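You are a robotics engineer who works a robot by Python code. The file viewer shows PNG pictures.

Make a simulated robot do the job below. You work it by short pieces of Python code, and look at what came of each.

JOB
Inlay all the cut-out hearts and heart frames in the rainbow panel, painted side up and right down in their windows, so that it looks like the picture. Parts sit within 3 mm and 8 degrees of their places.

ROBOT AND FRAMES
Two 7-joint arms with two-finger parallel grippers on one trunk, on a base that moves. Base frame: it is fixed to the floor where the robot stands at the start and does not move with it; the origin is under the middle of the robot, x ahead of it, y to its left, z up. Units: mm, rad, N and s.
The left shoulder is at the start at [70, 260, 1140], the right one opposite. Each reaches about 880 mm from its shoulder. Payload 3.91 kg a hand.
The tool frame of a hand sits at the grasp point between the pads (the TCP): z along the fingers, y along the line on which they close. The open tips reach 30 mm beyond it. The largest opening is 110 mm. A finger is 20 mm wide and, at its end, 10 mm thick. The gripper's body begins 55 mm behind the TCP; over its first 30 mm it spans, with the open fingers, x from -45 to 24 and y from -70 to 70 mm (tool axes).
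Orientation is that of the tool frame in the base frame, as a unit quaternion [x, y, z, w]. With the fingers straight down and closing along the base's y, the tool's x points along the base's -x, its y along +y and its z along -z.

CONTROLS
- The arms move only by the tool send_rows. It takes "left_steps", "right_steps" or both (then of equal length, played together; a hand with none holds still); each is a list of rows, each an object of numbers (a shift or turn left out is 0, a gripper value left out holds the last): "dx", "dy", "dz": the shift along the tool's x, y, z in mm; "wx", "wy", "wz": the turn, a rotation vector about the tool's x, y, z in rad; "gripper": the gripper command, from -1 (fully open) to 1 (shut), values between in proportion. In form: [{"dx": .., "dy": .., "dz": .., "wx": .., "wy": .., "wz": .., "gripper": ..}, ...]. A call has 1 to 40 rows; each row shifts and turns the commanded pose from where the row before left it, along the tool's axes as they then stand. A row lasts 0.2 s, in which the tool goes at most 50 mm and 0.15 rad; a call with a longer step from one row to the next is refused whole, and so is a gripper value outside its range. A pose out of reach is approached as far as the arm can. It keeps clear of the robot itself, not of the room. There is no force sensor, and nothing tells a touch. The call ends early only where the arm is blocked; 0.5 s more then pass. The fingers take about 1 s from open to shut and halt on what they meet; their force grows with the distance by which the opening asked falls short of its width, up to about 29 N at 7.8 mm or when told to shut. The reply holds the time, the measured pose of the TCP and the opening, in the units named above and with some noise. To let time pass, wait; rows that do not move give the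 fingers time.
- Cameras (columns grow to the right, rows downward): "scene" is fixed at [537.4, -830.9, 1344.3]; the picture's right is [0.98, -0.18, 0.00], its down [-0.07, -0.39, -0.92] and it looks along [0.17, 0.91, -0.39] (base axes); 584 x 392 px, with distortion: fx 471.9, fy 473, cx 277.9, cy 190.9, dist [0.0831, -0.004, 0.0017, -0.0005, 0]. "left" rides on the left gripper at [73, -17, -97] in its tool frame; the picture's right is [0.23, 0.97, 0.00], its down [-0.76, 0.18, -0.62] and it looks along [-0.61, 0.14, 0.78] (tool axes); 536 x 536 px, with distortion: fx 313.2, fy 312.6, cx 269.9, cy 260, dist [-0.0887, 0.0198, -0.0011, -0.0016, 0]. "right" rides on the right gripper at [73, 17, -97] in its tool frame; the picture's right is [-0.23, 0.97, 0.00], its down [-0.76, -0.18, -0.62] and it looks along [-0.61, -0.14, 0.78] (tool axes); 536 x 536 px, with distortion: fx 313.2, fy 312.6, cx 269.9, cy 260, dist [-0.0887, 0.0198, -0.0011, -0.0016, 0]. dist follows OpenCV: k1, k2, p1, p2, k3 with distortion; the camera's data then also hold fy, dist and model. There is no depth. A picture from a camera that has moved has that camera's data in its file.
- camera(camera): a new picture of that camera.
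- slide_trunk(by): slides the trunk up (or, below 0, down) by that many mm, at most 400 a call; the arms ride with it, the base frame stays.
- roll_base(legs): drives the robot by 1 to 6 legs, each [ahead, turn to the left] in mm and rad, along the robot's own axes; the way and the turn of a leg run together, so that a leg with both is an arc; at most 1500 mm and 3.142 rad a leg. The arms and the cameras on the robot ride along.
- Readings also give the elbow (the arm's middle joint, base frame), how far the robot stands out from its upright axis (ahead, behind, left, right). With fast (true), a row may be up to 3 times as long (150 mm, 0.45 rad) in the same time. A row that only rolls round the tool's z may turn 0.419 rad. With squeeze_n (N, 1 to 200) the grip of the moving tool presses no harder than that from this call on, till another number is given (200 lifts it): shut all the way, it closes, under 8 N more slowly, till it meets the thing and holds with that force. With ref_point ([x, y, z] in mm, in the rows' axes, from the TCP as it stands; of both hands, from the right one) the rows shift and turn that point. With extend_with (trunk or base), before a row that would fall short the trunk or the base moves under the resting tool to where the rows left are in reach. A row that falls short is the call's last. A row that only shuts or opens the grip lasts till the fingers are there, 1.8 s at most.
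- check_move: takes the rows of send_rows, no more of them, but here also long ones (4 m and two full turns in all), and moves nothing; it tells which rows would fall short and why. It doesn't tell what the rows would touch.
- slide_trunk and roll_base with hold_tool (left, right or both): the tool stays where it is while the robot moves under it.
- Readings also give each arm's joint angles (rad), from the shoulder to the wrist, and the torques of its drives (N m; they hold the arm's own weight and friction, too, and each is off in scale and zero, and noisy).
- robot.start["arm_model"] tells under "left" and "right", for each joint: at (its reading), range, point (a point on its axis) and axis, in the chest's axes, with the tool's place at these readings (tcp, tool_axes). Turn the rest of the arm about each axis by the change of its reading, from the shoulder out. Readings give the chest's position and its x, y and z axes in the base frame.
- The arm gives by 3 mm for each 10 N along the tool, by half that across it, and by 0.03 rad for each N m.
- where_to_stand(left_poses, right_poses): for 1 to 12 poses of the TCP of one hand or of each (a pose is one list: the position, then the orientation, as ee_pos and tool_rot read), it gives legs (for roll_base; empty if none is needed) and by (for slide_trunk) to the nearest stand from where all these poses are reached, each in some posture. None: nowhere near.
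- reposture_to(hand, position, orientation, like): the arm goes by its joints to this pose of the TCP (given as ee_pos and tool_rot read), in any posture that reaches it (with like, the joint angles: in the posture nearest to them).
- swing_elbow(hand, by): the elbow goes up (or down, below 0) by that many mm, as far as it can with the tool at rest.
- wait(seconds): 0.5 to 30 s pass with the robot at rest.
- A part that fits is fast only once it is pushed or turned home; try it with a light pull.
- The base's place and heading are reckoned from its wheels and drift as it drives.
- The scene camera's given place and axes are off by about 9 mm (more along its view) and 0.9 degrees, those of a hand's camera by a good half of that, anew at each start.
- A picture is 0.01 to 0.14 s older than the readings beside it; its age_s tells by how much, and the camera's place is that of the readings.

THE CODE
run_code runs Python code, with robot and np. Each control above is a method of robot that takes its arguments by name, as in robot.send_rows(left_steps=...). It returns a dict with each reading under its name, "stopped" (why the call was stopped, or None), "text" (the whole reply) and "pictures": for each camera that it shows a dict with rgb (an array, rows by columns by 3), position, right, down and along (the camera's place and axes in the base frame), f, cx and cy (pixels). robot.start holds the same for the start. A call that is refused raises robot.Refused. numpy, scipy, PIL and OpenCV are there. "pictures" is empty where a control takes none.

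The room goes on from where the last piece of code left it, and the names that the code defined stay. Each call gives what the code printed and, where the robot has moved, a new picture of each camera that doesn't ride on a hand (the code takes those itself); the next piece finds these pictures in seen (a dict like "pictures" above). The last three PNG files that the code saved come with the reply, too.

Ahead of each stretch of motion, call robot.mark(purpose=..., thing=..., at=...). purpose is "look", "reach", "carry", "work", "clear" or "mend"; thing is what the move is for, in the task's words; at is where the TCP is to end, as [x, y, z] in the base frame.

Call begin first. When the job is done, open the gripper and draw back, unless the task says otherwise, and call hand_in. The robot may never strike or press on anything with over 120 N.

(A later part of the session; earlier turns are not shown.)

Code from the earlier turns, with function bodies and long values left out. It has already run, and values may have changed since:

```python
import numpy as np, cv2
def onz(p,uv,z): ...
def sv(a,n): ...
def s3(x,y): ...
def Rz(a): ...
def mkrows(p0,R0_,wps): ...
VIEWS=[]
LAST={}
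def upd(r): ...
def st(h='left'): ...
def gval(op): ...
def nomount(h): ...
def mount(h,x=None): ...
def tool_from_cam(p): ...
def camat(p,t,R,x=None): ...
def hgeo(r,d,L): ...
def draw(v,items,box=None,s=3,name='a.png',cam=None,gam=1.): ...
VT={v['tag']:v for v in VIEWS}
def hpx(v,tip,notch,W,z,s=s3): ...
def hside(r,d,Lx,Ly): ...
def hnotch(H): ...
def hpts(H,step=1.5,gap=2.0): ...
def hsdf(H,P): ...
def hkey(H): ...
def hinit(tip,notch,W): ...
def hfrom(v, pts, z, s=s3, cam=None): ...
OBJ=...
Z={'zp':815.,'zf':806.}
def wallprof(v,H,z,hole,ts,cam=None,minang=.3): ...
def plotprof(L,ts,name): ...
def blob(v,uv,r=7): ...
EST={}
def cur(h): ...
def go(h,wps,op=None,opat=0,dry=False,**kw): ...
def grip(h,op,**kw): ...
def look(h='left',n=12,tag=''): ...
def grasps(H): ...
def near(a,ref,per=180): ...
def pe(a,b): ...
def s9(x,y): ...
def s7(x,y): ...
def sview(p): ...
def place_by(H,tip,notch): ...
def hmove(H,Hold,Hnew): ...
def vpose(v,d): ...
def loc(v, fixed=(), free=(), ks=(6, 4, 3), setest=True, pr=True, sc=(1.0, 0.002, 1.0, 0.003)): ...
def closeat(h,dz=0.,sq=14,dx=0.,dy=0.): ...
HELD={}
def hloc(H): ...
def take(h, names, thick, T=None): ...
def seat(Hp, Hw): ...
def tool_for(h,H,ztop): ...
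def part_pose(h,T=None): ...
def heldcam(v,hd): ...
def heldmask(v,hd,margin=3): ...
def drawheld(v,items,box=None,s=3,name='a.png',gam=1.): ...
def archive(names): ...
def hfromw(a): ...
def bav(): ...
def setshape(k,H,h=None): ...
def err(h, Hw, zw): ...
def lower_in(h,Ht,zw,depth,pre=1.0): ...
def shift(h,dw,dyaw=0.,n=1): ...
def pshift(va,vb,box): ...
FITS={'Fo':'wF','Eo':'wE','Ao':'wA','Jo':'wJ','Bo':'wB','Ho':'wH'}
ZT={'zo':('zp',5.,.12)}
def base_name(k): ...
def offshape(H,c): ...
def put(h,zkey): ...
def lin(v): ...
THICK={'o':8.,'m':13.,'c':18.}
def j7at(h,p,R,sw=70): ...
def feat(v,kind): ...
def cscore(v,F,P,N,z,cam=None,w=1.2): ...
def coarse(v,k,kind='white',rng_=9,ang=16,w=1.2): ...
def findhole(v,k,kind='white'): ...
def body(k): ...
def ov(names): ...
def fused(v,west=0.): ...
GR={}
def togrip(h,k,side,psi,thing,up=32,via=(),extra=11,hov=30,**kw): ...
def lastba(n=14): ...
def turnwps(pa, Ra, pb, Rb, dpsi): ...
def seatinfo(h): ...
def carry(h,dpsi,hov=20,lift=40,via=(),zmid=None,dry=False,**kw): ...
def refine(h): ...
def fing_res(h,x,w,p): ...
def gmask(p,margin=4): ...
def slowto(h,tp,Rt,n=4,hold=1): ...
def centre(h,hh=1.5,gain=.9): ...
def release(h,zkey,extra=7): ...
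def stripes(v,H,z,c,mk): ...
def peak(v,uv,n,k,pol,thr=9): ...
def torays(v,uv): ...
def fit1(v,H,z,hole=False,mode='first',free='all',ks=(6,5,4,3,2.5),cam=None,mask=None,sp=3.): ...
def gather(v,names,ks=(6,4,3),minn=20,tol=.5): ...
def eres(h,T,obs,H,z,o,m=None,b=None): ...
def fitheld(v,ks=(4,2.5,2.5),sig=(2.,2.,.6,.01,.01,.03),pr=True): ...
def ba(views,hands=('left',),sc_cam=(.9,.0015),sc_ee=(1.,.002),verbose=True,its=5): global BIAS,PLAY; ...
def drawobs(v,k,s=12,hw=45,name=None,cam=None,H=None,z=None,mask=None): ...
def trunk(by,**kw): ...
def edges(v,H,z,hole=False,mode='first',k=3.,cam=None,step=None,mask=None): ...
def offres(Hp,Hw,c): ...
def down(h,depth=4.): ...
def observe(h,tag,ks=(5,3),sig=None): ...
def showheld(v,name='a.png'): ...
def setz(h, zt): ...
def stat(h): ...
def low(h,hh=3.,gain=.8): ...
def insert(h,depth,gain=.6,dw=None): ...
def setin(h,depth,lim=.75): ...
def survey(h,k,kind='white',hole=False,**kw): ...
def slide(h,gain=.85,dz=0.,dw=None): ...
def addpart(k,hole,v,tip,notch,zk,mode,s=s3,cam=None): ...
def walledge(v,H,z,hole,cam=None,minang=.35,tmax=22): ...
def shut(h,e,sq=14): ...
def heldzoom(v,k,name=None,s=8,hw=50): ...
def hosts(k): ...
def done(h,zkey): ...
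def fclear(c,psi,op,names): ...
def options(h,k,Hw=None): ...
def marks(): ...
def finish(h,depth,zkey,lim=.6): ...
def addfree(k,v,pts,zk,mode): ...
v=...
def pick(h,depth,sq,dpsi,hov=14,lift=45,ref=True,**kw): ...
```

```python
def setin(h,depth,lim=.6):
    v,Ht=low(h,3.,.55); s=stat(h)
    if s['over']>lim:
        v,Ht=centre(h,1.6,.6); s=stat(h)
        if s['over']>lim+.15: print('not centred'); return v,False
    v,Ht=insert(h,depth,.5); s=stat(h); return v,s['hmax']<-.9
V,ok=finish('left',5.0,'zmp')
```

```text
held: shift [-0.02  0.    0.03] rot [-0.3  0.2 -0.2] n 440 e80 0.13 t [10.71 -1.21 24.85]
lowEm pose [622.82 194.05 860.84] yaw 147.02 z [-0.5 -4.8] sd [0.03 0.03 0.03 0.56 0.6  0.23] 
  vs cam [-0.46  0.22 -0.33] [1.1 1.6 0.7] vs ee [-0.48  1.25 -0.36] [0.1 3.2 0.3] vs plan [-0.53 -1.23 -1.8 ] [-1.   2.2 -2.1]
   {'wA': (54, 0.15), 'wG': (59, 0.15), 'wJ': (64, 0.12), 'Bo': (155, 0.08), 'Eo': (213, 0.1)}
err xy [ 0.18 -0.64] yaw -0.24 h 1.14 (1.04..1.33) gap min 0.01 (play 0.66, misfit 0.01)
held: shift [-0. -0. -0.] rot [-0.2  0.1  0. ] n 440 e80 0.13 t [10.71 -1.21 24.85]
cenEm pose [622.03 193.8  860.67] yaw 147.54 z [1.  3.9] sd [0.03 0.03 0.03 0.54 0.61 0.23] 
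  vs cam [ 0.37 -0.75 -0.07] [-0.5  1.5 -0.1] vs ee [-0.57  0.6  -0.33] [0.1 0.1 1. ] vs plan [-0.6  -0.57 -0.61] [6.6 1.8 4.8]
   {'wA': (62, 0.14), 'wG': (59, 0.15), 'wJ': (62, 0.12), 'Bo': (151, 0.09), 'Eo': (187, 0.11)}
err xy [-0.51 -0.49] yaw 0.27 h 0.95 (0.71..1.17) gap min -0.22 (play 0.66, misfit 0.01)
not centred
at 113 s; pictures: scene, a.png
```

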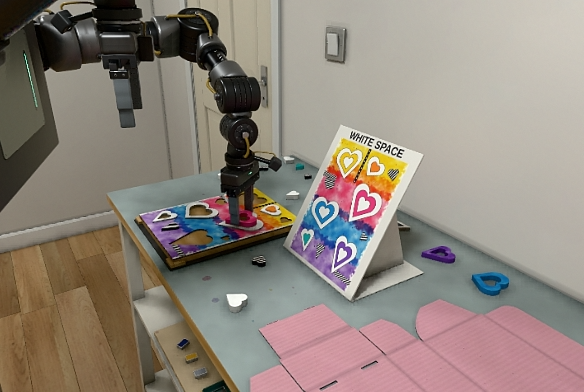

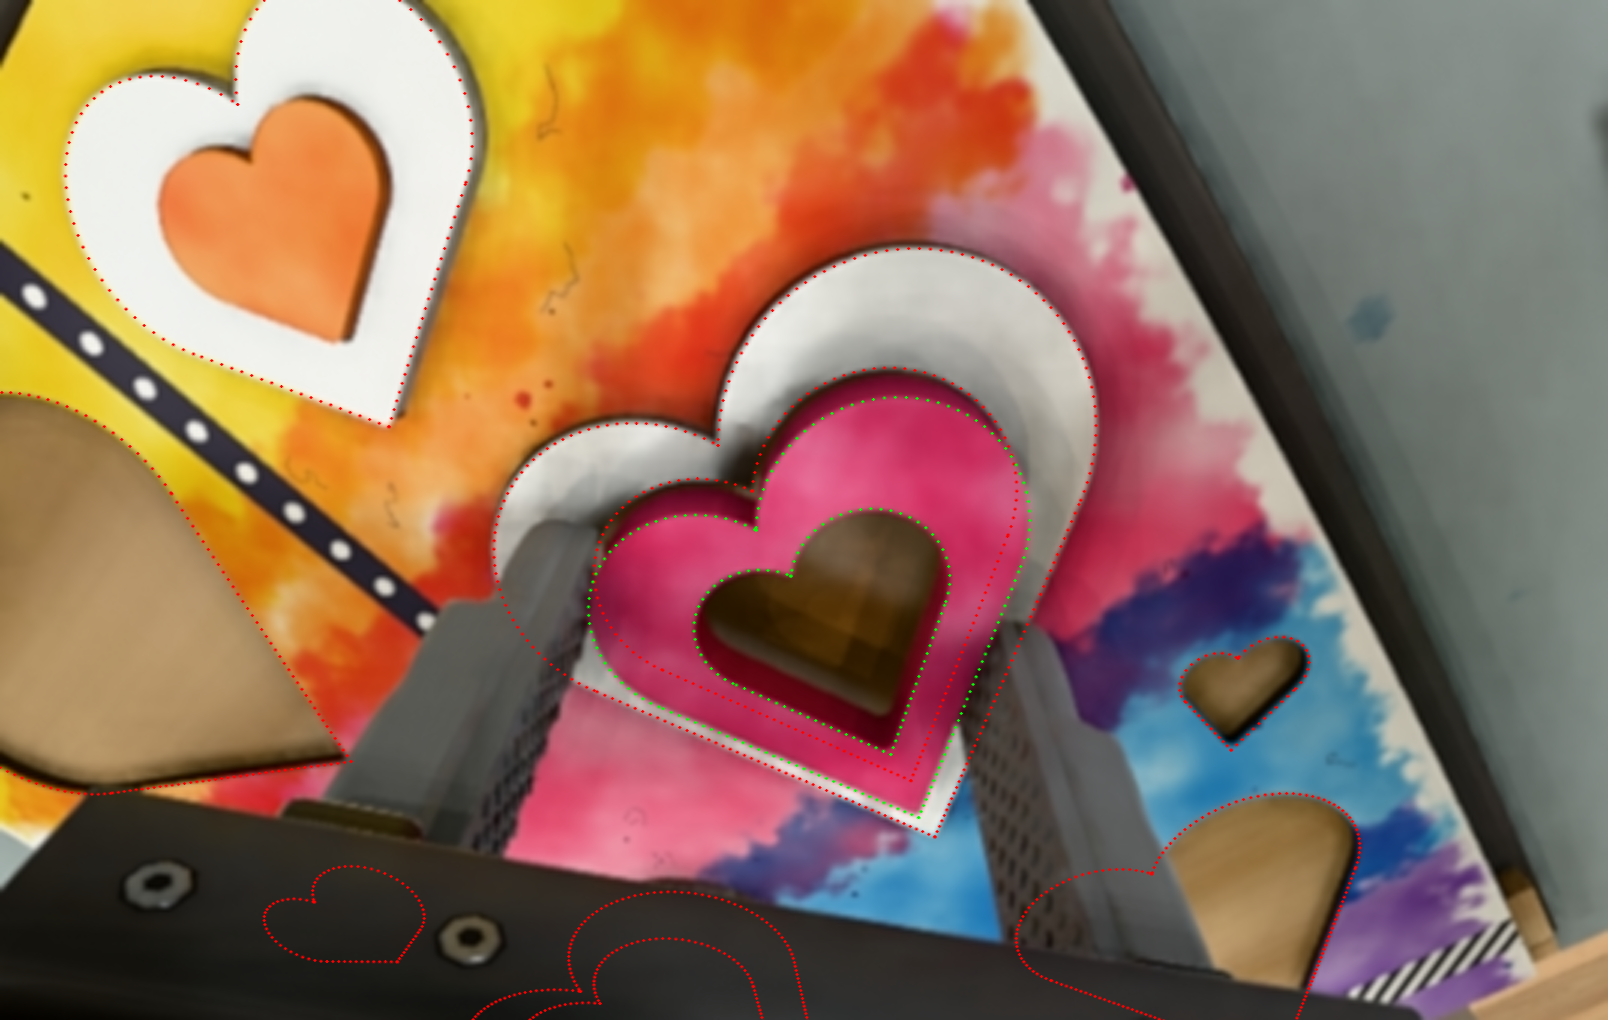

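```python
def insert(h,depth,gain=.6,dw=None):
    k,w,Hw,zw=seatinfo(h); hd=HELD[h]; Ht=seat(hd['H'][k],Hw)[0]; p0,R0_=cur(h)
    t,R=part_pose(h); b=t-R[:,2]*hd['thick']; hh=b[2]-zw; d=(Ht[:2]-b[:2])*gain if dw is None else np.array(dw)
    dy=(Ht[2]-np.arctan2(R[1,0],R[0,0])+np.pi)%(2*np.pi)-np.pi; R1=Rz(dy-.005*np.sign(dy))@R0_ if abs(dy)>.007 else R0_
    tot=hh+depth; z1=max(0,hh-1.0); n=max(2,int(np.ceil((tot-z1)/1.8)))
    wps=[(p0+np.r_[d,-z1],R1)]+[(p0+np.r_[d,-z1-(tot-z1)*((i+1)/n)**1.3],R1) for i in range(n)]
    upd(robot.send_rows(**{h+'_steps':mkrows(p0,R0_,wps)})); EST[h]=wps[-1]
    return observe(h,'in',sig=(1,1,.5,.02,.02,.02))
def centre(h,hh=1.5,gain=.7):
    k,w,Hw,zw=seatinfo(h); s=stat(h); p0,R0_=cur(h); t,R=part_pose(h); Ht=seat(HELD[h]['H'][k],Hw)[0]
    dy=(Ht[2]-np.arctan2(R[1,0],R[0,0])+np.pi)%(2*np.pi)-np.pi; R1=Rz(dy-.005*np.sign(dy))@R0_ if abs(dy)>.007 else R0_
    slowto(h,p0+np.r_[-gain*s['e'],min(0,hh-s['h'])],R1); return observe(h,'cen')
V,Ht=insert('left',5.,.8); s=stat('left')
if s['hmax']<-.9: V=release('left','zmp')
showheld(V)
```

```text
held: shift [-0.07  0.11 -0.56] rot [ 9.1 17.6  0.8] n 440 e80 0.13 t [10.64 -1.1  24.29]
inEm pose [623.09 194.87 858.2 ] yaw 147.39 z [8.  2.8] sd [0.03 0.03 0.03 0.6  0.61 0.24] 
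  vs cam [ 1.22 -0.62  0.7 ] [ 0.9 -3.1  0. ] vs ee [-0.61  0.47 -0.2 ] [-1.3 -0.6 -1.6] vs plan [0.65 0.69 3.48] [-1.1 -7.  -2.6]
   {'wA': (54, 0.17), 'wG': (59, 0.32), 'wJ': (59, 0.2), 'Bo': (155, 0.29), 'Eo': (245, 0.2)}
err xy [0.88 0.44] yaw 0.08 h -0.88 (-2.18..-0.37) gap min -0.35 (play 0.66, misfit 0.01)
at 114 s; pictures: scene, a.png
```

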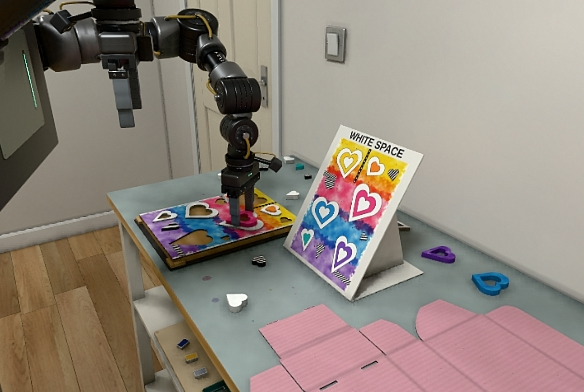

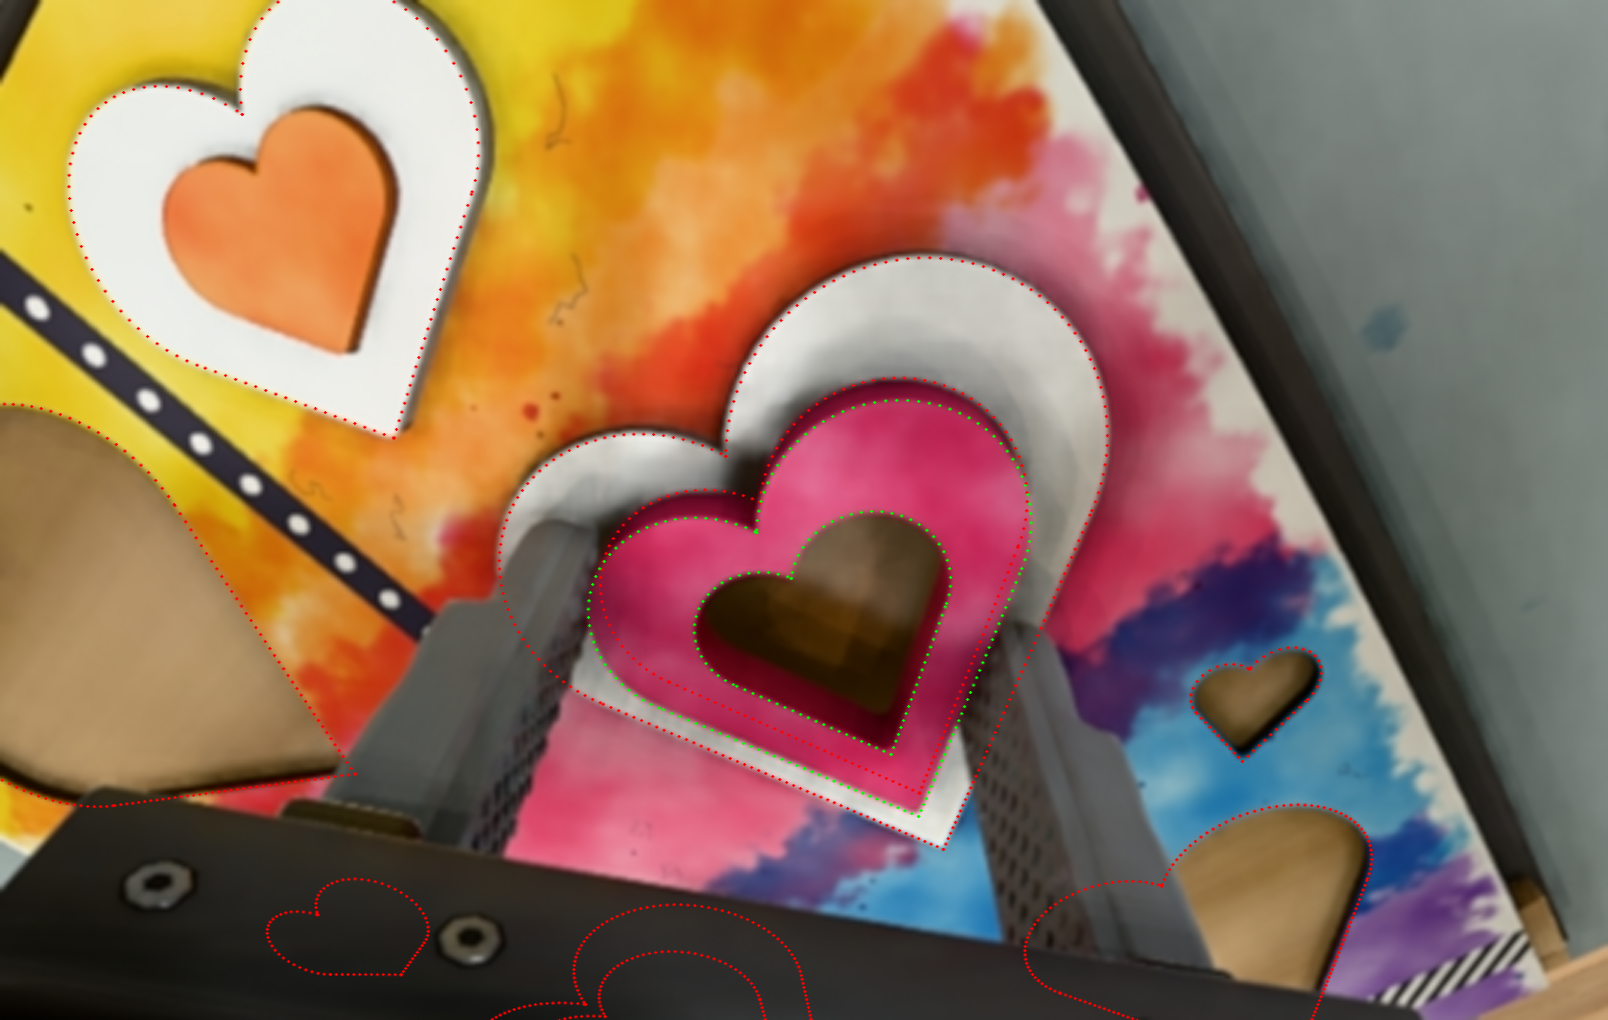

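```python
V,Ht=slide('left',.9,1.2); s=stat('left'); print(s)
```

```text
held: shift [ 0.02 -0.05 -0.24] rot [4.8 2.5 0.4] n 437 e80 0.13 t [10.66 -1.15 24.04]
slideEm pose [621.92 194.63 856.93] yaw 147.41 z [11.1  4.5] sd [0.03 0.04 0.03 0.67 0.63 0.29] 
  vs cam [ 0.12 -0.56  0.11] [ 3.  -6.6 -0.3] vs ee [-0.78  0.03 -0.37] [-0.1 -5.5 -3. ] vs plan [-0.38  0.16 -2.47] [ 1.7 -3.1  0.5]
   {'wA': (53, 0.27), 'wG': (59, 0.68), 'wJ': (61, 0.42), 'Bo': (153, 0.71), 'Eo': (251, 0.31)}
err xy [-0.08  0.32] yaw 0.07 h -1.88 (-3.61..-1.22) gap min 0.33 (play 0.66, misfit 0.01)
{'e': array([-0.08422839,  0.32197126]), 'h': np.float64(-1.8789414835619027), 'hmax': np.float64(-1.2178651874501156), 'over': np.float64(0.33452562884401504), 'cl': np.float64(0.6598025003566679)}
at 115 s; pictures: scene
```

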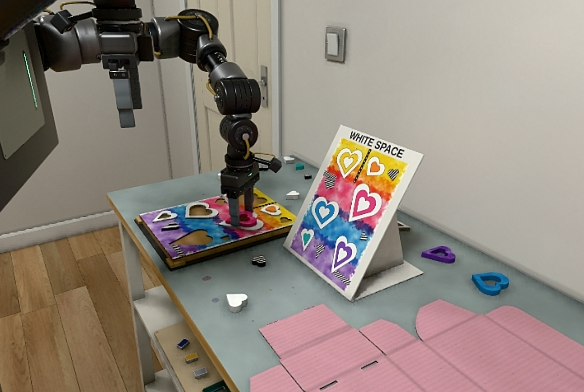

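```python
def relocate(h):
    v=VIEWS[-1]; k=GR[h]['k']; hs=hosts(k); hb=[n for x in hs for n in body(x)]; ms=marks()
    for n in hb: v['obs'].pop(n,None)
    if hb: archive(hb)
    old={n:OBJ[n]['H'].copy() for n in hb}
    loc(v,[n for n in ms if n not in hb],[tuple(body(x)) for x in hs],ks=(4,3))
    for x in hs: print(x,'moved',(OBJ[x]['H']-old[x])[:3].round(3))
    k,w,Hw,zw=seatinfo(h); return err(h,Hw,zw)
relocate('left'); showheld(V)
```

```text
slideEm pose [622.35 195.35 856.67] yaw 147.48 z [3.4 2.9] sd [0.04 0.04 0.03 0.55 0.71 0.26] 
  vs cam [ 0.55  0.15 -0.15] [1.5 1.  0.7] vs ee [-0.35  0.75 -0.63] [-1.7  2.1 -2. ] vs plan [ 0.06  0.88 -2.73] [0.1 4.6 1.5]
   {'wA': (54, 0.13), 'wG': (59, 0.14), 'wJ': (59, 0.13), 'Bo': (154, 0.09), 'Eo': (250, 0.09)}
Eo moved [0.292 0.866 0.   ]
err xy [-0.21  0.13] yaw 0.13 h -2.21 (-3.53..-1.69) gap min 0.40 (play 0.66, misfit 0.01)
at 115 s; pictures: a.png
```

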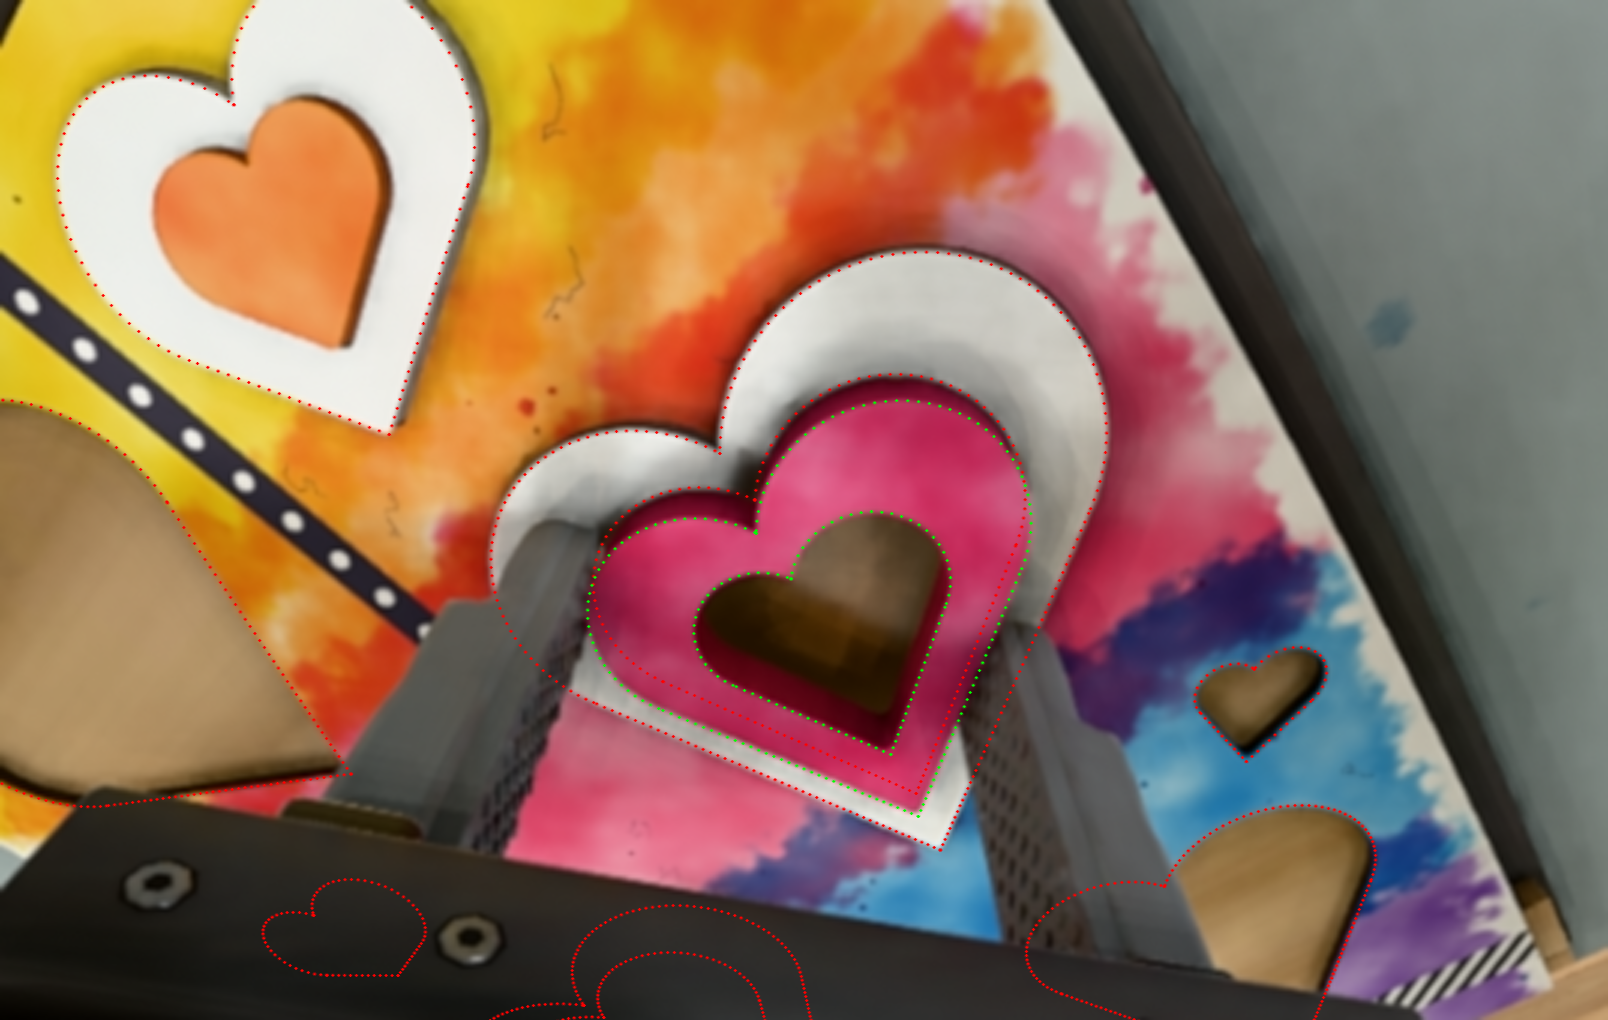

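```python
_observe=observe
def observe(h,tag,ks=(5,3),sig=None):
    k,w,Hw,zw=seatinfo(h)
    if tag in('in','slide','rel') and hosts(k):
        v=look(h,tag=tag+k); fitheld(v,sig=sig); return v,relocate(h)
    return _observe(h,tag,ks,sig)
def release(h,zkey,extra=7,gap=.7):
    k,w,Hw,zw=seatinfo(h); p,R0_=cur(h); hd=HELD[h]; s=stat(h)
    tips=min((p+R0_@[x,y*LAST[h+'_opening']/2,30])[2] for x in(-10,10) for y in(-1,1))
    dz=min(tips-zw-gap,s['h']+hd['thick']-(Z[zkey]-zw)-.3); rows=[]
    if dz>.7:
        n=int(np.ceil(dz/2.)); wps=[(p-[0,0,dz*(i+1)/n],R0_) for i in range(n)]; rows=mkrows(p,R0_,wps)+[{}]; EST[h]=wps[-1]
    robot.mark(purpose='carry' if rows else 'clear',thing=GR[h]['thing'],at=[float(x) for x in EST[h][0]])
    if rows: upd(robot.send_rows(**{h+'_steps':rows})); robot.mark(purpose='clear',thing=GR[h]['thing'],at=[float(p[0]),float(p[1]),float(p[2]+30)])
    upd(robot.send_rows(**{h+'_steps':[{'gripper':gval(LAST[h+'_opening']+extra)}]},squeeze_n=200)); st(h)
    t,R=part_pose(h); hd['t']=hd['t']+EST[h][1].T@[0,0,Z[zkey]-t[2]]; hd['R']=EST[h][1].T@Rz(np.arctan2(R[1,0],R[0,0]))
    v,Ht=observe(h,'rel',sig=(2,2,2,.03,.03,.03)); print('top over expected %.2f'%(part_pose(h)[0][2]-Z[zkey]))
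    return v
V=release('left','zmp'); draw(V,[],box=(140,70,400,310),s=5); 
```

```text
left t 116.1 pos [623.7 195.2 855.1] yaw 147.6 z-axis [ 0.005  0.003 -1.   ] open 69.9 q [1.628, 0.408, -2.07, 1.751, -1.094, -0.035, -0.822] elbow [548.9, 384.0, 1228.9] chest [119.1, -0.5, 1225.3]
held: shift [ 0.01 -0.05  0.73] rot [0.6 0.4 0.8] n 506 e80 0.15 t [10.67 -1.18 28.36]
relEm pose [622.85 195.45 855.17] yaw 147.45 z [3.  2.7] sd [0.04 0.04 0.03 0.55 0.7  0.26] 
  vs cam [-0.1  -0.64  0.26] [-0.8  1.   0.3] vs ee [-0.85  0.25  0.07] [-0.   2.  -2.4] vs plan [0.5  0.1  0.46] [-0.2  0.4 -0.4]
   {'wA': (50, 0.14), 'wG': (59, 0.13), 'wJ': (56, 0.11), 'Bo': (156, 0.08), 'Eo': (252, 0.09)}
Eo moved [0.003 0.019 0.   ]
err xy [0.03 0.17] yaw 0.04 h -8.03 (-8.05..-8.03) gap min 0.48 (play 0.66, misfit 0.01)
top over expected -0.28
at 116 s; pictures: scene, a.png
```

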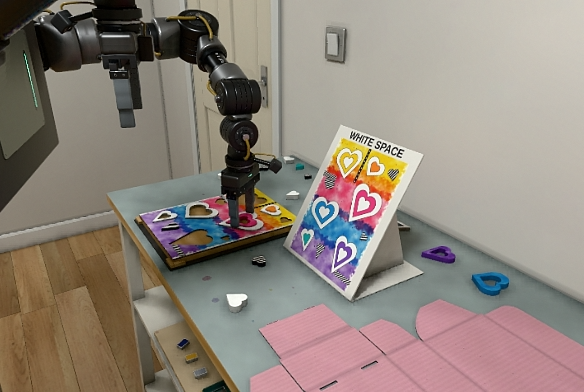

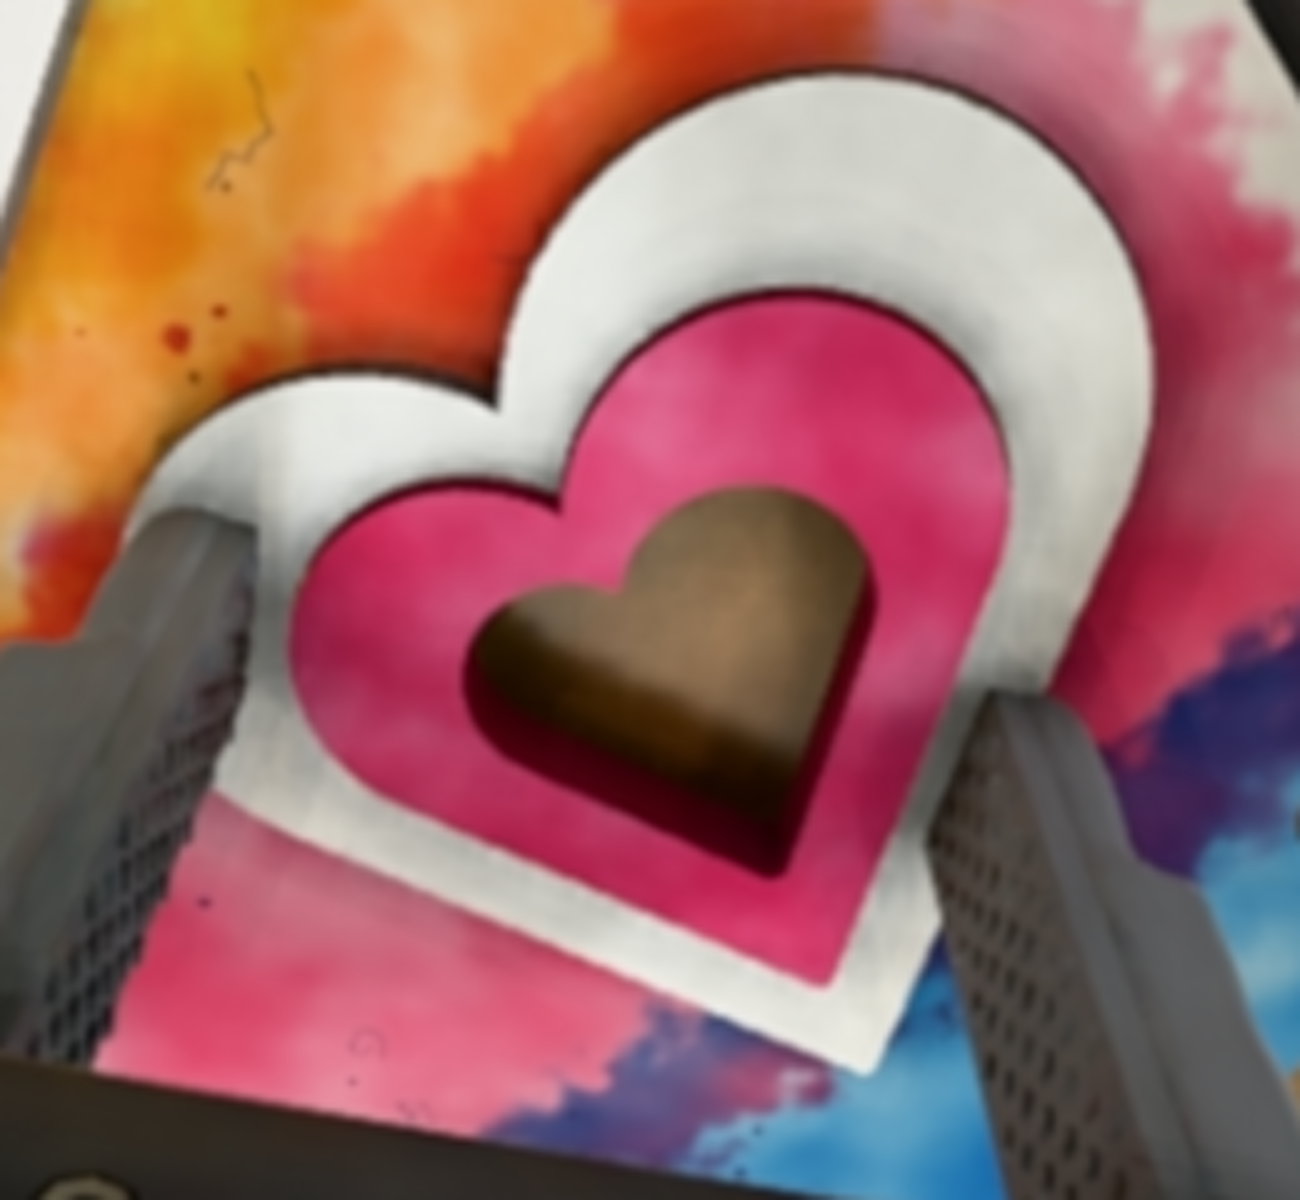

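```python
_done=done
def done(h,zkey):
    k=GR[h]['k']; _done(h,zkey)
    if k[1]!='o': VIEWS[-1]['obs'].pop(k,None)
done('left','zmp')
addpart('Cs','wC',VT['hovEm'],(291,513),(415,590),'zs','stripe'); 
a=onz(VT['look1']['cam'],[s3(114,146),s3(40,120)],Z['zs'])[:,:2]; OBJ['Cs']['H']=place_by(OBJ['Cs']['H'],*a)
r=fit1(VT['look1'],OBJ['Cs']['H'],Z['zs'],mode='stripe',free='pose',ks=(4,3,2.5));print(r);OBJ['Cs']['H']=r[0]
sv(np.hstack([drawobs(VT[t],'Cs',6,45) for t in('look1','hovEm','atEm')]),'a.png')
options('left','Ec'); print(); options('left','Cs')
```

```text
(array([639.68552298,  27.27691568,  -2.14645147,   9.08996957,   7.45438195,   7.11205015,  22.08079408,  -1.17479583]), np.float64(0.6512065071836084), 61)
 side 0 width 37.4 foot 19/30 at [ 579. -109.] psi 171 -> -137  j7 -0.82 -> -0.15 -> 0.47 [(44.7, 'Fo'), (62.1, 'Bo')]
 side 0 width 37.4 foot 19/30 at [ 579. -109.] psi -9 -> 43  j7 -0.82 -> 2.99 -> -2.67 [(44.7, 'Fo'), (62.1, 'Bo')]
 side 1 width 36.4 foot 18/30 at [ 584. -103.] psi -84 -> -33  j7 -0.82 -> 1.67 -> 2.3 [(35.9, 'Bo'), (44.9, 'Bm')]
 side 1 width 36.4 foot 18/30 at [ 584. -103.] psi 96 -> 147  j7 -0.82 -> -1.48 -> -0.85 [(35.9, 'Bo'), (44.9, 'Bm')]

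 side 0 width 26.9 foot 12/22 at [640.  32.] psi 100 -> -93  j7 -0.82 -> -1.57 -> 0.9 [(15.8, 'Bo'), (29.9, 'Eo')]
 side 0 width 26.9 foot 12/22 at [640.  32.] psi -80 -> 87  j7 -0.82 -> 1.57 -> -2.24 [(15.8, 'Bo'), (29.9, 'Eo')]
 side 1 width 28.3 foot 14/22 at [644.  28.] psi -157 -> 10  j7 -0.82 -> 0.21 -> 2.7 [(-3.8, 'Bo'), (11.4, 'Bm')]
 side 1 width 28.3 foot 14/22 at [644.  28.] psi 23 -> -170  j7 -0.82 -> -2.94 -> -0.44 [(-3.8, 'Bo'), (11.4, 'Bm')]
at 116 s; pictures: a.png
```

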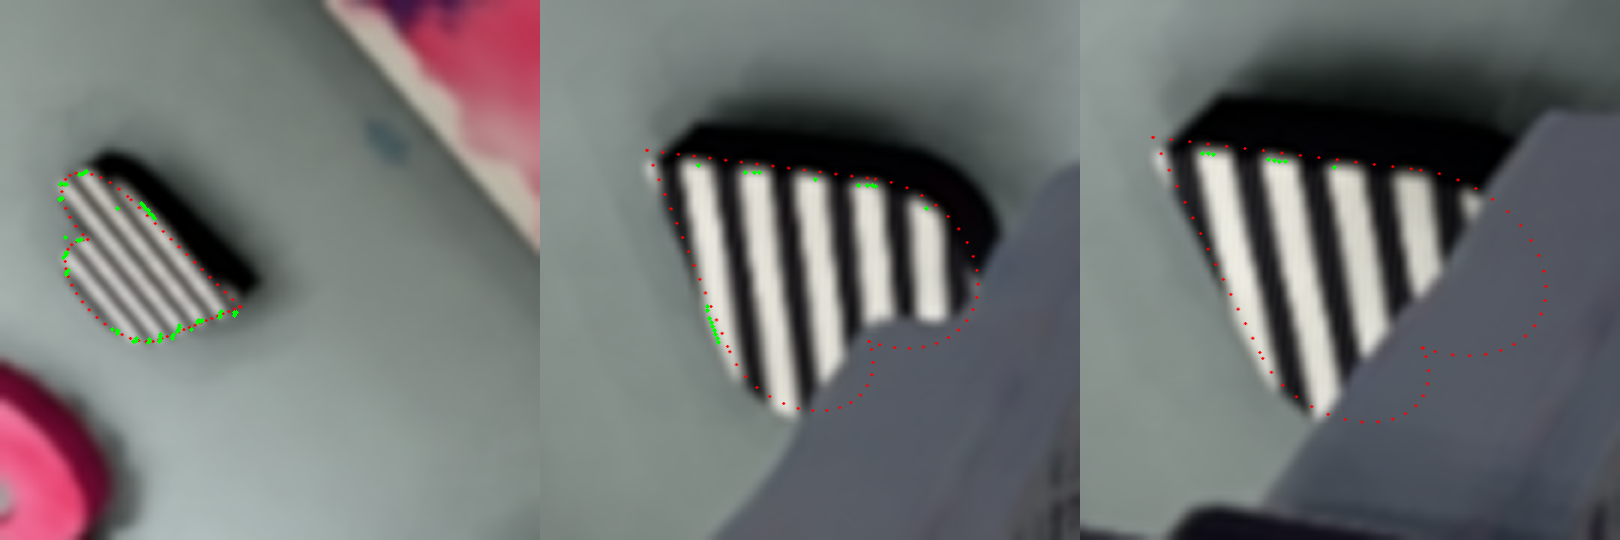

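```python
V=togrip('left','Ec',1,96,'white heart',up=26,hov=28)
survey('left','Ec','white',rng_=4,ang=6)
```

```text
left t 118.8 pos [ 584.8 -104.3  870.2] yaw 96.2 z-axis [ 0.002 -0.004 -1.   ] open 48.2 q [1.642, -0.344, -2.054, 1.29, -1.094, 0.197, -1.37] elbow [536.0, 107.1, 1233.9] chest [118.8, -0.9, 1224.2]
coarse Ec 60.0 [ 0. -1.  0.]
Ec fit [ 585.3  -109.87   -0.75   10.49   11.67    9.38   30.18    1.21] 0.1 111 | expected [10.31 11.68  9.42 30.2   0.83]
BA cost 1204.6 bias [ 0.09  0.16  0.04 -0.16] play 0.669 {'zc': 813.85, 'zf': 807.9, 'zm': 810.96, 'zmp': 826.86, 'zo': 823.84, 'zp': 819.83, 'zs': 809.98} [array([ 2.01,  3.25, -9.86,  3.  , -1.06, -8.07])]
['Ec'] [ 585.01 -109.32   -0.76   10.33   11.67    9.41   30.19    0.87] dx [ 0.38 -0.06 -0.35]
at 119 s; pictures: scene, a.png
```

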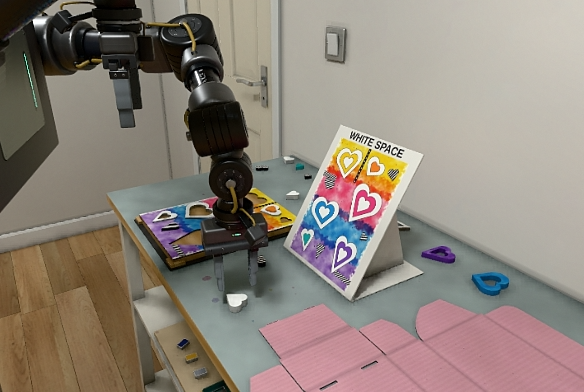

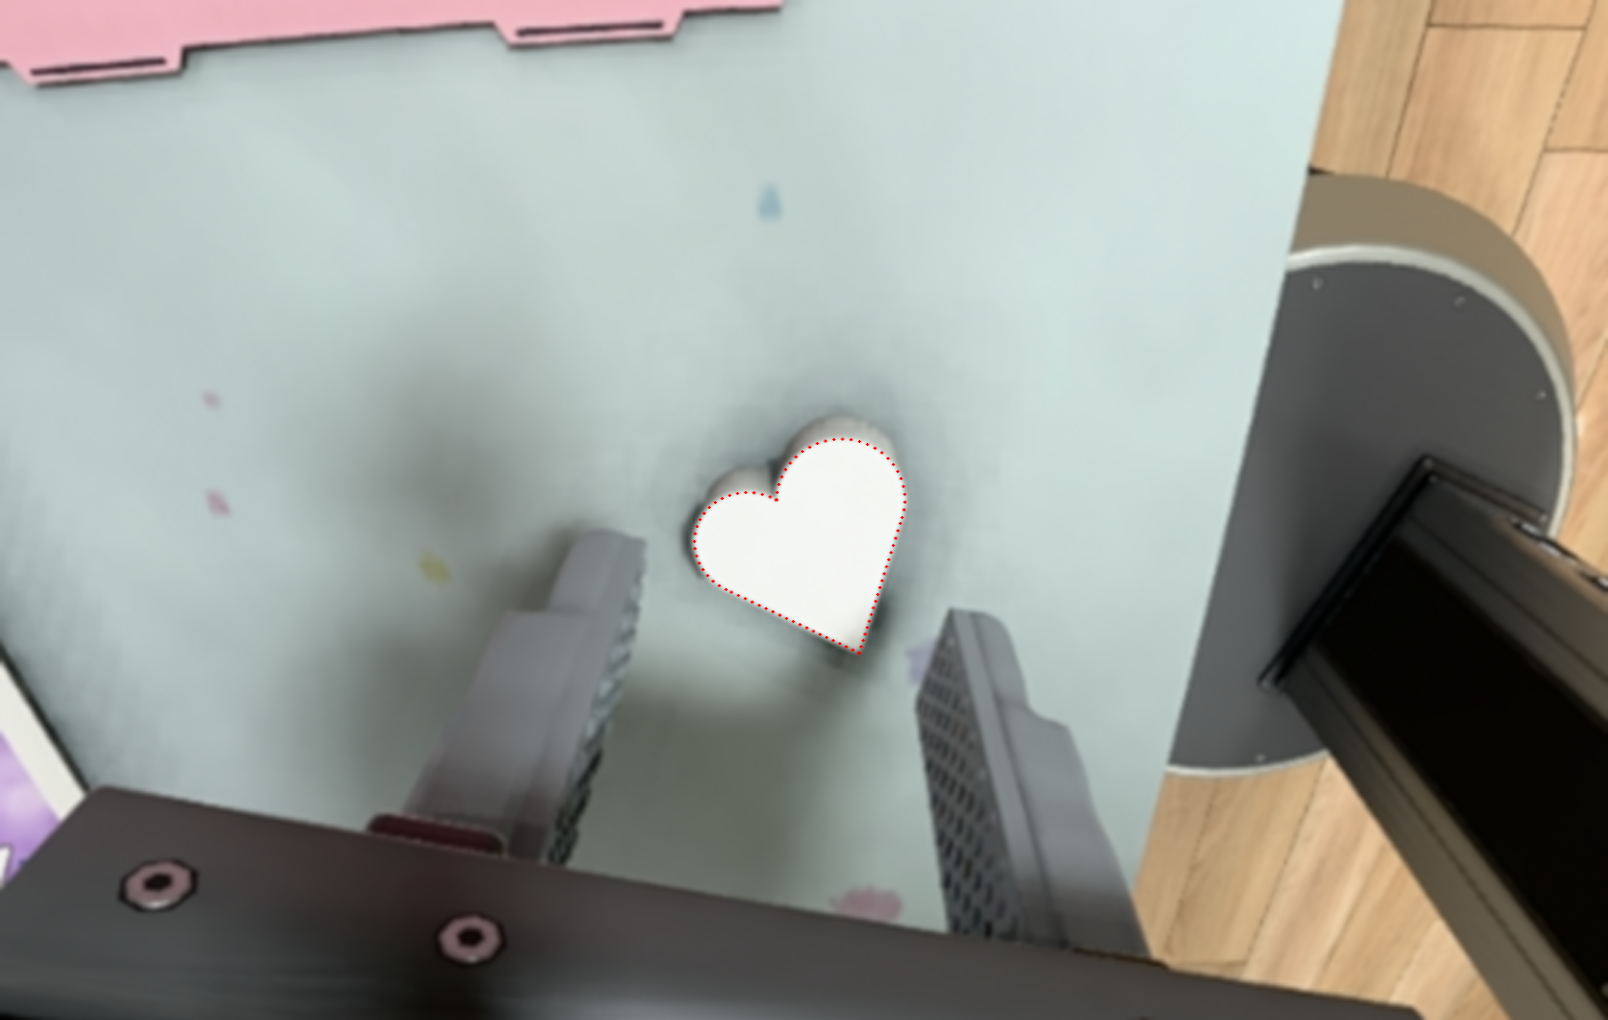

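```python
import inspect,time
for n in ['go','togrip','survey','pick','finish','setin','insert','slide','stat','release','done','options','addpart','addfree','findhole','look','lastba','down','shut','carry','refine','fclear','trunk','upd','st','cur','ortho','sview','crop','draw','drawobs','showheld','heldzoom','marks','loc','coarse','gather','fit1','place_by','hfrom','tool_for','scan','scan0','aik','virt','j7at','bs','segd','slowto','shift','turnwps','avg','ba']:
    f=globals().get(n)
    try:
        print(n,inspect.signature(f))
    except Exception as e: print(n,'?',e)
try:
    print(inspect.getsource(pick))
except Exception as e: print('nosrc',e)
print(GR['left'])
print(st('left'))
```

```text
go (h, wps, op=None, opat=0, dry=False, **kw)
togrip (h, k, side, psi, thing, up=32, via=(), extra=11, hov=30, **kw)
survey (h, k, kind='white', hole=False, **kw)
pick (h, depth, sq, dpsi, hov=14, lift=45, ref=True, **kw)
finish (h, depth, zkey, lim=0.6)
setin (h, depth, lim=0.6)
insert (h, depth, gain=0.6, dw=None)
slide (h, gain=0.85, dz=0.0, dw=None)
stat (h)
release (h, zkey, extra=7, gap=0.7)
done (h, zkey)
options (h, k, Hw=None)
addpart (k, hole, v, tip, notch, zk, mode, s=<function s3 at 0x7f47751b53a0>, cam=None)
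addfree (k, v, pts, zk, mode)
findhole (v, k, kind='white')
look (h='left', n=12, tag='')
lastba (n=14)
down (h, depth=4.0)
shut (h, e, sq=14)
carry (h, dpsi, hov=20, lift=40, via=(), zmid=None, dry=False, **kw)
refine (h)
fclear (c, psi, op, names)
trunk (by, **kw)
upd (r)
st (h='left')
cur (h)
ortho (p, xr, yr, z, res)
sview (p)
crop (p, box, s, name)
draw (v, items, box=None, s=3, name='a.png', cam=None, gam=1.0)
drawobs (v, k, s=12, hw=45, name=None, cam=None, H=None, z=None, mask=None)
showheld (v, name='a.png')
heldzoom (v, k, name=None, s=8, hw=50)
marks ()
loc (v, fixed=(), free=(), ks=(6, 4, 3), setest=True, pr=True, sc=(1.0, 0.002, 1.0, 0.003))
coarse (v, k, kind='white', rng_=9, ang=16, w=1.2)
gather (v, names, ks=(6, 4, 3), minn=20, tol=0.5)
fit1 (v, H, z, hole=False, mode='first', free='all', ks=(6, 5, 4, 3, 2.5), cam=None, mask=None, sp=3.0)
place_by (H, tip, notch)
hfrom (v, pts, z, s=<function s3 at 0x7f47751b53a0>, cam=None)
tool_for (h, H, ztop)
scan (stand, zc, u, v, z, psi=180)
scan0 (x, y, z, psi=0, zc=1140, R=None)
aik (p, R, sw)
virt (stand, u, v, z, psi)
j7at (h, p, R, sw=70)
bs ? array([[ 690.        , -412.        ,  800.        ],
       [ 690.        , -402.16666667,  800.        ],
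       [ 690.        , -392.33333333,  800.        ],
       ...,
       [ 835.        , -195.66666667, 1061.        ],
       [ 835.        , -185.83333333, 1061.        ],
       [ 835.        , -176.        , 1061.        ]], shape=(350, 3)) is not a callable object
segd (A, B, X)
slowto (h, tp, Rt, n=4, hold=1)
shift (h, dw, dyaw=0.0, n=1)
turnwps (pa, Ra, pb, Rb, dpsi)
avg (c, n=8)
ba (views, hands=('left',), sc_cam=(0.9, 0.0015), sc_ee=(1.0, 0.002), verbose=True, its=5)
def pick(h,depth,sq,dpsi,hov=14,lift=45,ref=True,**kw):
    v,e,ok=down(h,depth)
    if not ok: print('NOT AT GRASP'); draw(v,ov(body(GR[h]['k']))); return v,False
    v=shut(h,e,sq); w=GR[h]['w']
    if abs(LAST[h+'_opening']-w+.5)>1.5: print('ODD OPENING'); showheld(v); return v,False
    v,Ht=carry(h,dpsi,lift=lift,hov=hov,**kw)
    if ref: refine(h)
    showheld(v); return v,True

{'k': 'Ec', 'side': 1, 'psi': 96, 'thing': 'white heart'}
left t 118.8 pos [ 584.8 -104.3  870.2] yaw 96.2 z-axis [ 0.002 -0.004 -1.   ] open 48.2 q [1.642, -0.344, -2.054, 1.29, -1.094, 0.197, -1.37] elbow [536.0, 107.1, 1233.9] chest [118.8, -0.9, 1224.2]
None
at 119 s; pictures: none, as the robot has not moved
```

```python
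V,ok=pick('left',5.,12,51,ref=False); print(ok)
```

```text
left t 120.3 pos [ 583.6 -106.2  839.9] yaw 96.2 z-axis [ 0.003 -0.003 -1.   ] open 48.2 q [1.573, -0.356, -2.077, 1.234, -1.087, 0.161, -1.405] elbow [532.5, 102.0, 1210.2] chest [120.3, -0.6, 1221.8]
atEc pose [ 583.49 -105.92  840.87] yaw 96.21 z [ 3.  -3.6] sd [0.71 0.71 0.19 1.61 1.62 1.66] 
  vs cam [ 0.11 -0.28  0.47] [-0.5  0.4 -0.3] vs ee [-0.11  0.28  0.97] [-0.9 -0.1  0.8] vs plan [-0.21 -2.58  2.01] [-3.6 -3.   1.9]
   {'Ec': (131, 0.14)}
grasp in tool [-1.15 -0.84 27.01] yaw -0.2
left t 121.7 pos [ 583.1 -104.9  837.1] yaw 96.2 z-axis [ 0.002 -0.004 -1.   ] open 35.4 q [1.567, -0.358, -2.08, 1.23, -1.084, 0.159, -1.408] elbow [532.7, 102.1, 1204.9] chest [120.3, -0.5, 1221.8]
held: shift [-0.14  0.79 -0.59] rot [ 0.3 -1.6  0.3] n 121 e80 0.15 t [ 4.8  -0.69 24.43]
width 36.36
gripEc pose [ 583.07 -104.42  838.12] yaw 96.26 z [ 1.9 -2.5] sd [0.71 0.71 0.71 1.66 1.66 1.66] 
  vs cam [ 0.03 -0.48 -1.02] [-0.8  0.1 -0.8] vs ee [-0.03  0.48  1.02] [ 1.7 -0.2  1.7] vs plan [-0.43  1.51 -0.74] [1.1 1.2 0.9]
   {}
top in tool by landmarks 24.28 (0 points)
left t 124.5 pos [625.8 191.4 878.9] yaw 147.5 z-axis [ 0.006 -0.002 -1.   ] open 35.4 q [1.63, 0.431, -1.965, 1.77, -1.196, -0.024, -0.819] elbow [544.4, 392.5, 1231.2] chest [120.4, -0.5, 1221.8]
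held: shift [-0.24  0.15  0.  ] rot [ 0. -0. -0.] n 64 e80 0.14 t [ 4.58 -0.55 24.4 ]
overEc pose [625.03 191.75 878.81] yaw 147.40 z [ 4.4 -0.2] sd [0.04 0.03 0.03 0.43 0.56 0.22] 
  vs cam [0.83 0.7  0.32] [-1.3 -1.  -0.8] vs ee [-0.77  0.35 -0.09] [ 1.5  1.3 -1.3] vs plan [ 2.61  0.37 -0.42] [ 0.8  1.4 -2.8]
   {'wA': (135, 0.12), 'wG': (54, 0.14), 'wJ': (79, 0.12), 'Fo': (20, 0.2), 'Bo': (155, 0.09), 'Eo': (206, 0.1), 'Em_in': (32, 0.23)}
err xy [2.27 0.39] yaw -0.16 h 13.57 (13.54..13.61) gap min -1.69 (play 0.63, misfit 0.06)
True
at 125 s; pictures: scene, a.png
```

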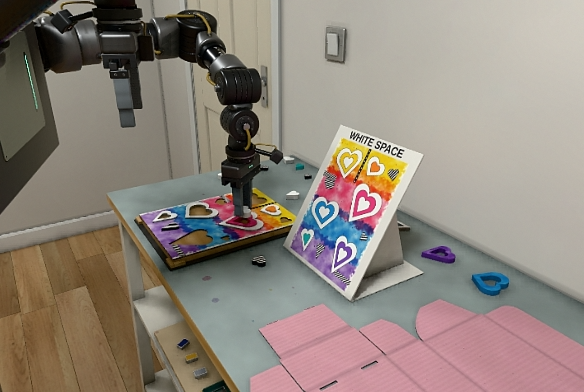

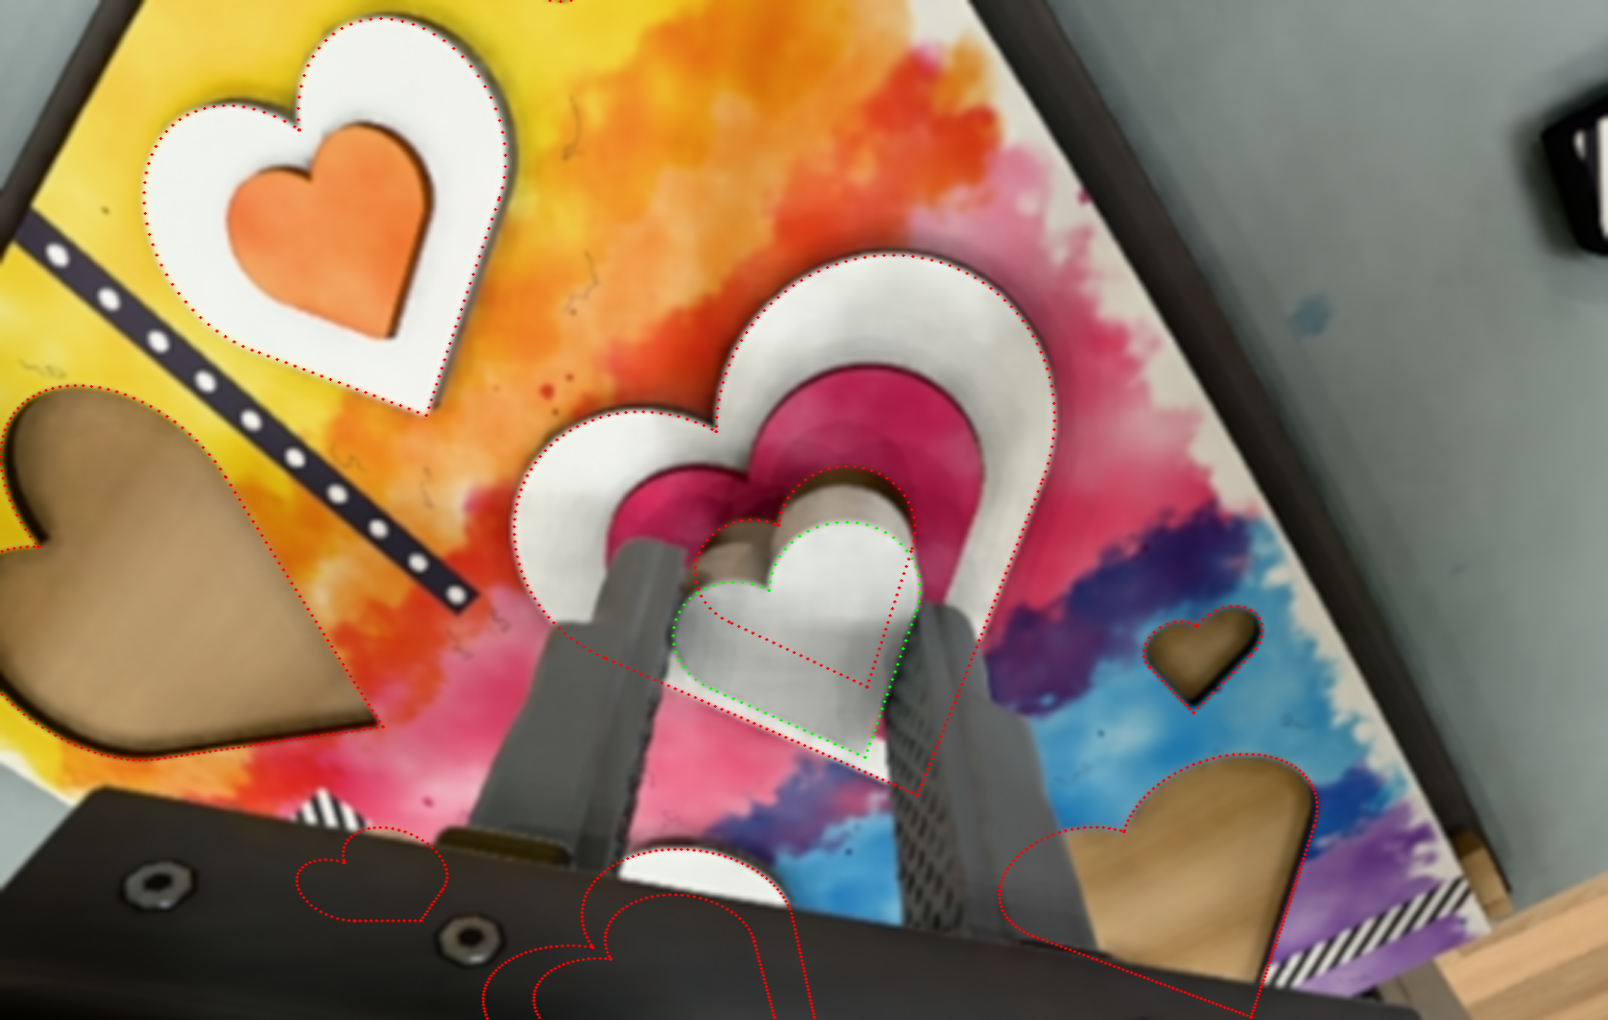

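```python
v,ok=setin('left',3.,.6); print(ok,stat('left')); showheld(v)
```

```text
held: shift [-0.01 -0.02  0.01] rot [-0.   0.2  1.1] n 76 e80 0.26 t [ 4.57 -0.57 24.41]
lowEc pose [623.23 191.18 869.33] yaw 147.37 z [ 5.4 -1.3] sd [0.03 0.03 0.03 0.47 0.57 0.23] 
  vs cam [1.   0.31 0.65] [-1.9  2.2 -0.3] vs ee [-0.07  0.88 -0.57] [ 0.4  0.4 -2. ] vs plan [-0.52 -0.37  1.1 ] [-0.6 -0.1 -2.2]
   {'wA': (105, 0.13), 'wG': (57, 0.14), 'wJ': (75, 0.15), 'Bo': (151, 0.08), 'Eo': (220, 0.09)}
err xy [ 0.51 -0.21] yaw -0.26 h 4.09 (4.08..4.10) gap min 0.05 (play 0.63, misfit 0.06)
held: shift [-0.21  0.03  0.37] rot [ 0.8  5.6 -2.5] n 120 e80 0.12 t [ 4.37 -0.54 24.78]
inEc pose [621.95 191.27 861.08] yaw 147.36 z [ 4.4 -1.5] sd [0.04 0.04 0.03 0.49 0.68 0.26] 
  vs cam [ 0.81 -0.02 -0.01] [ 1.7  0.3 -0.7] vs ee [-0.95  1.17  0.38] [ 0.2  1.4 -2. ] vs plan [-1.03 -0.01 -1.16] [-0.2  1.  -0.1]
   {'wA': (86, 0.14), 'wG': (59, 0.15), 'wJ': (69, 0.1), 'Bo': (152, 0.09), 'Em': (134, 0.29), 'Eo': (233, 0.08)}
Em moved [-0.08  -0.105 -0.001]
Eo moved [ 0.02   0.024 -0.001]
err xy [-0.85  0.03] yaw -0.07 h -4.54 (-4.64..-4.46) gap min -0.01 (play 0.63, misfit 0.06)
True {'e': array([-0.85141885,  0.03016305]), 'h': np.float64(-4.540397066600576), 'hmax': np.float64(-4.455104012387892), 'over': np.float64(0.6335587613193636), 'cl': np.float64(0.6269509808698339)}
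at 127 s; pictures: scene, a.png
```

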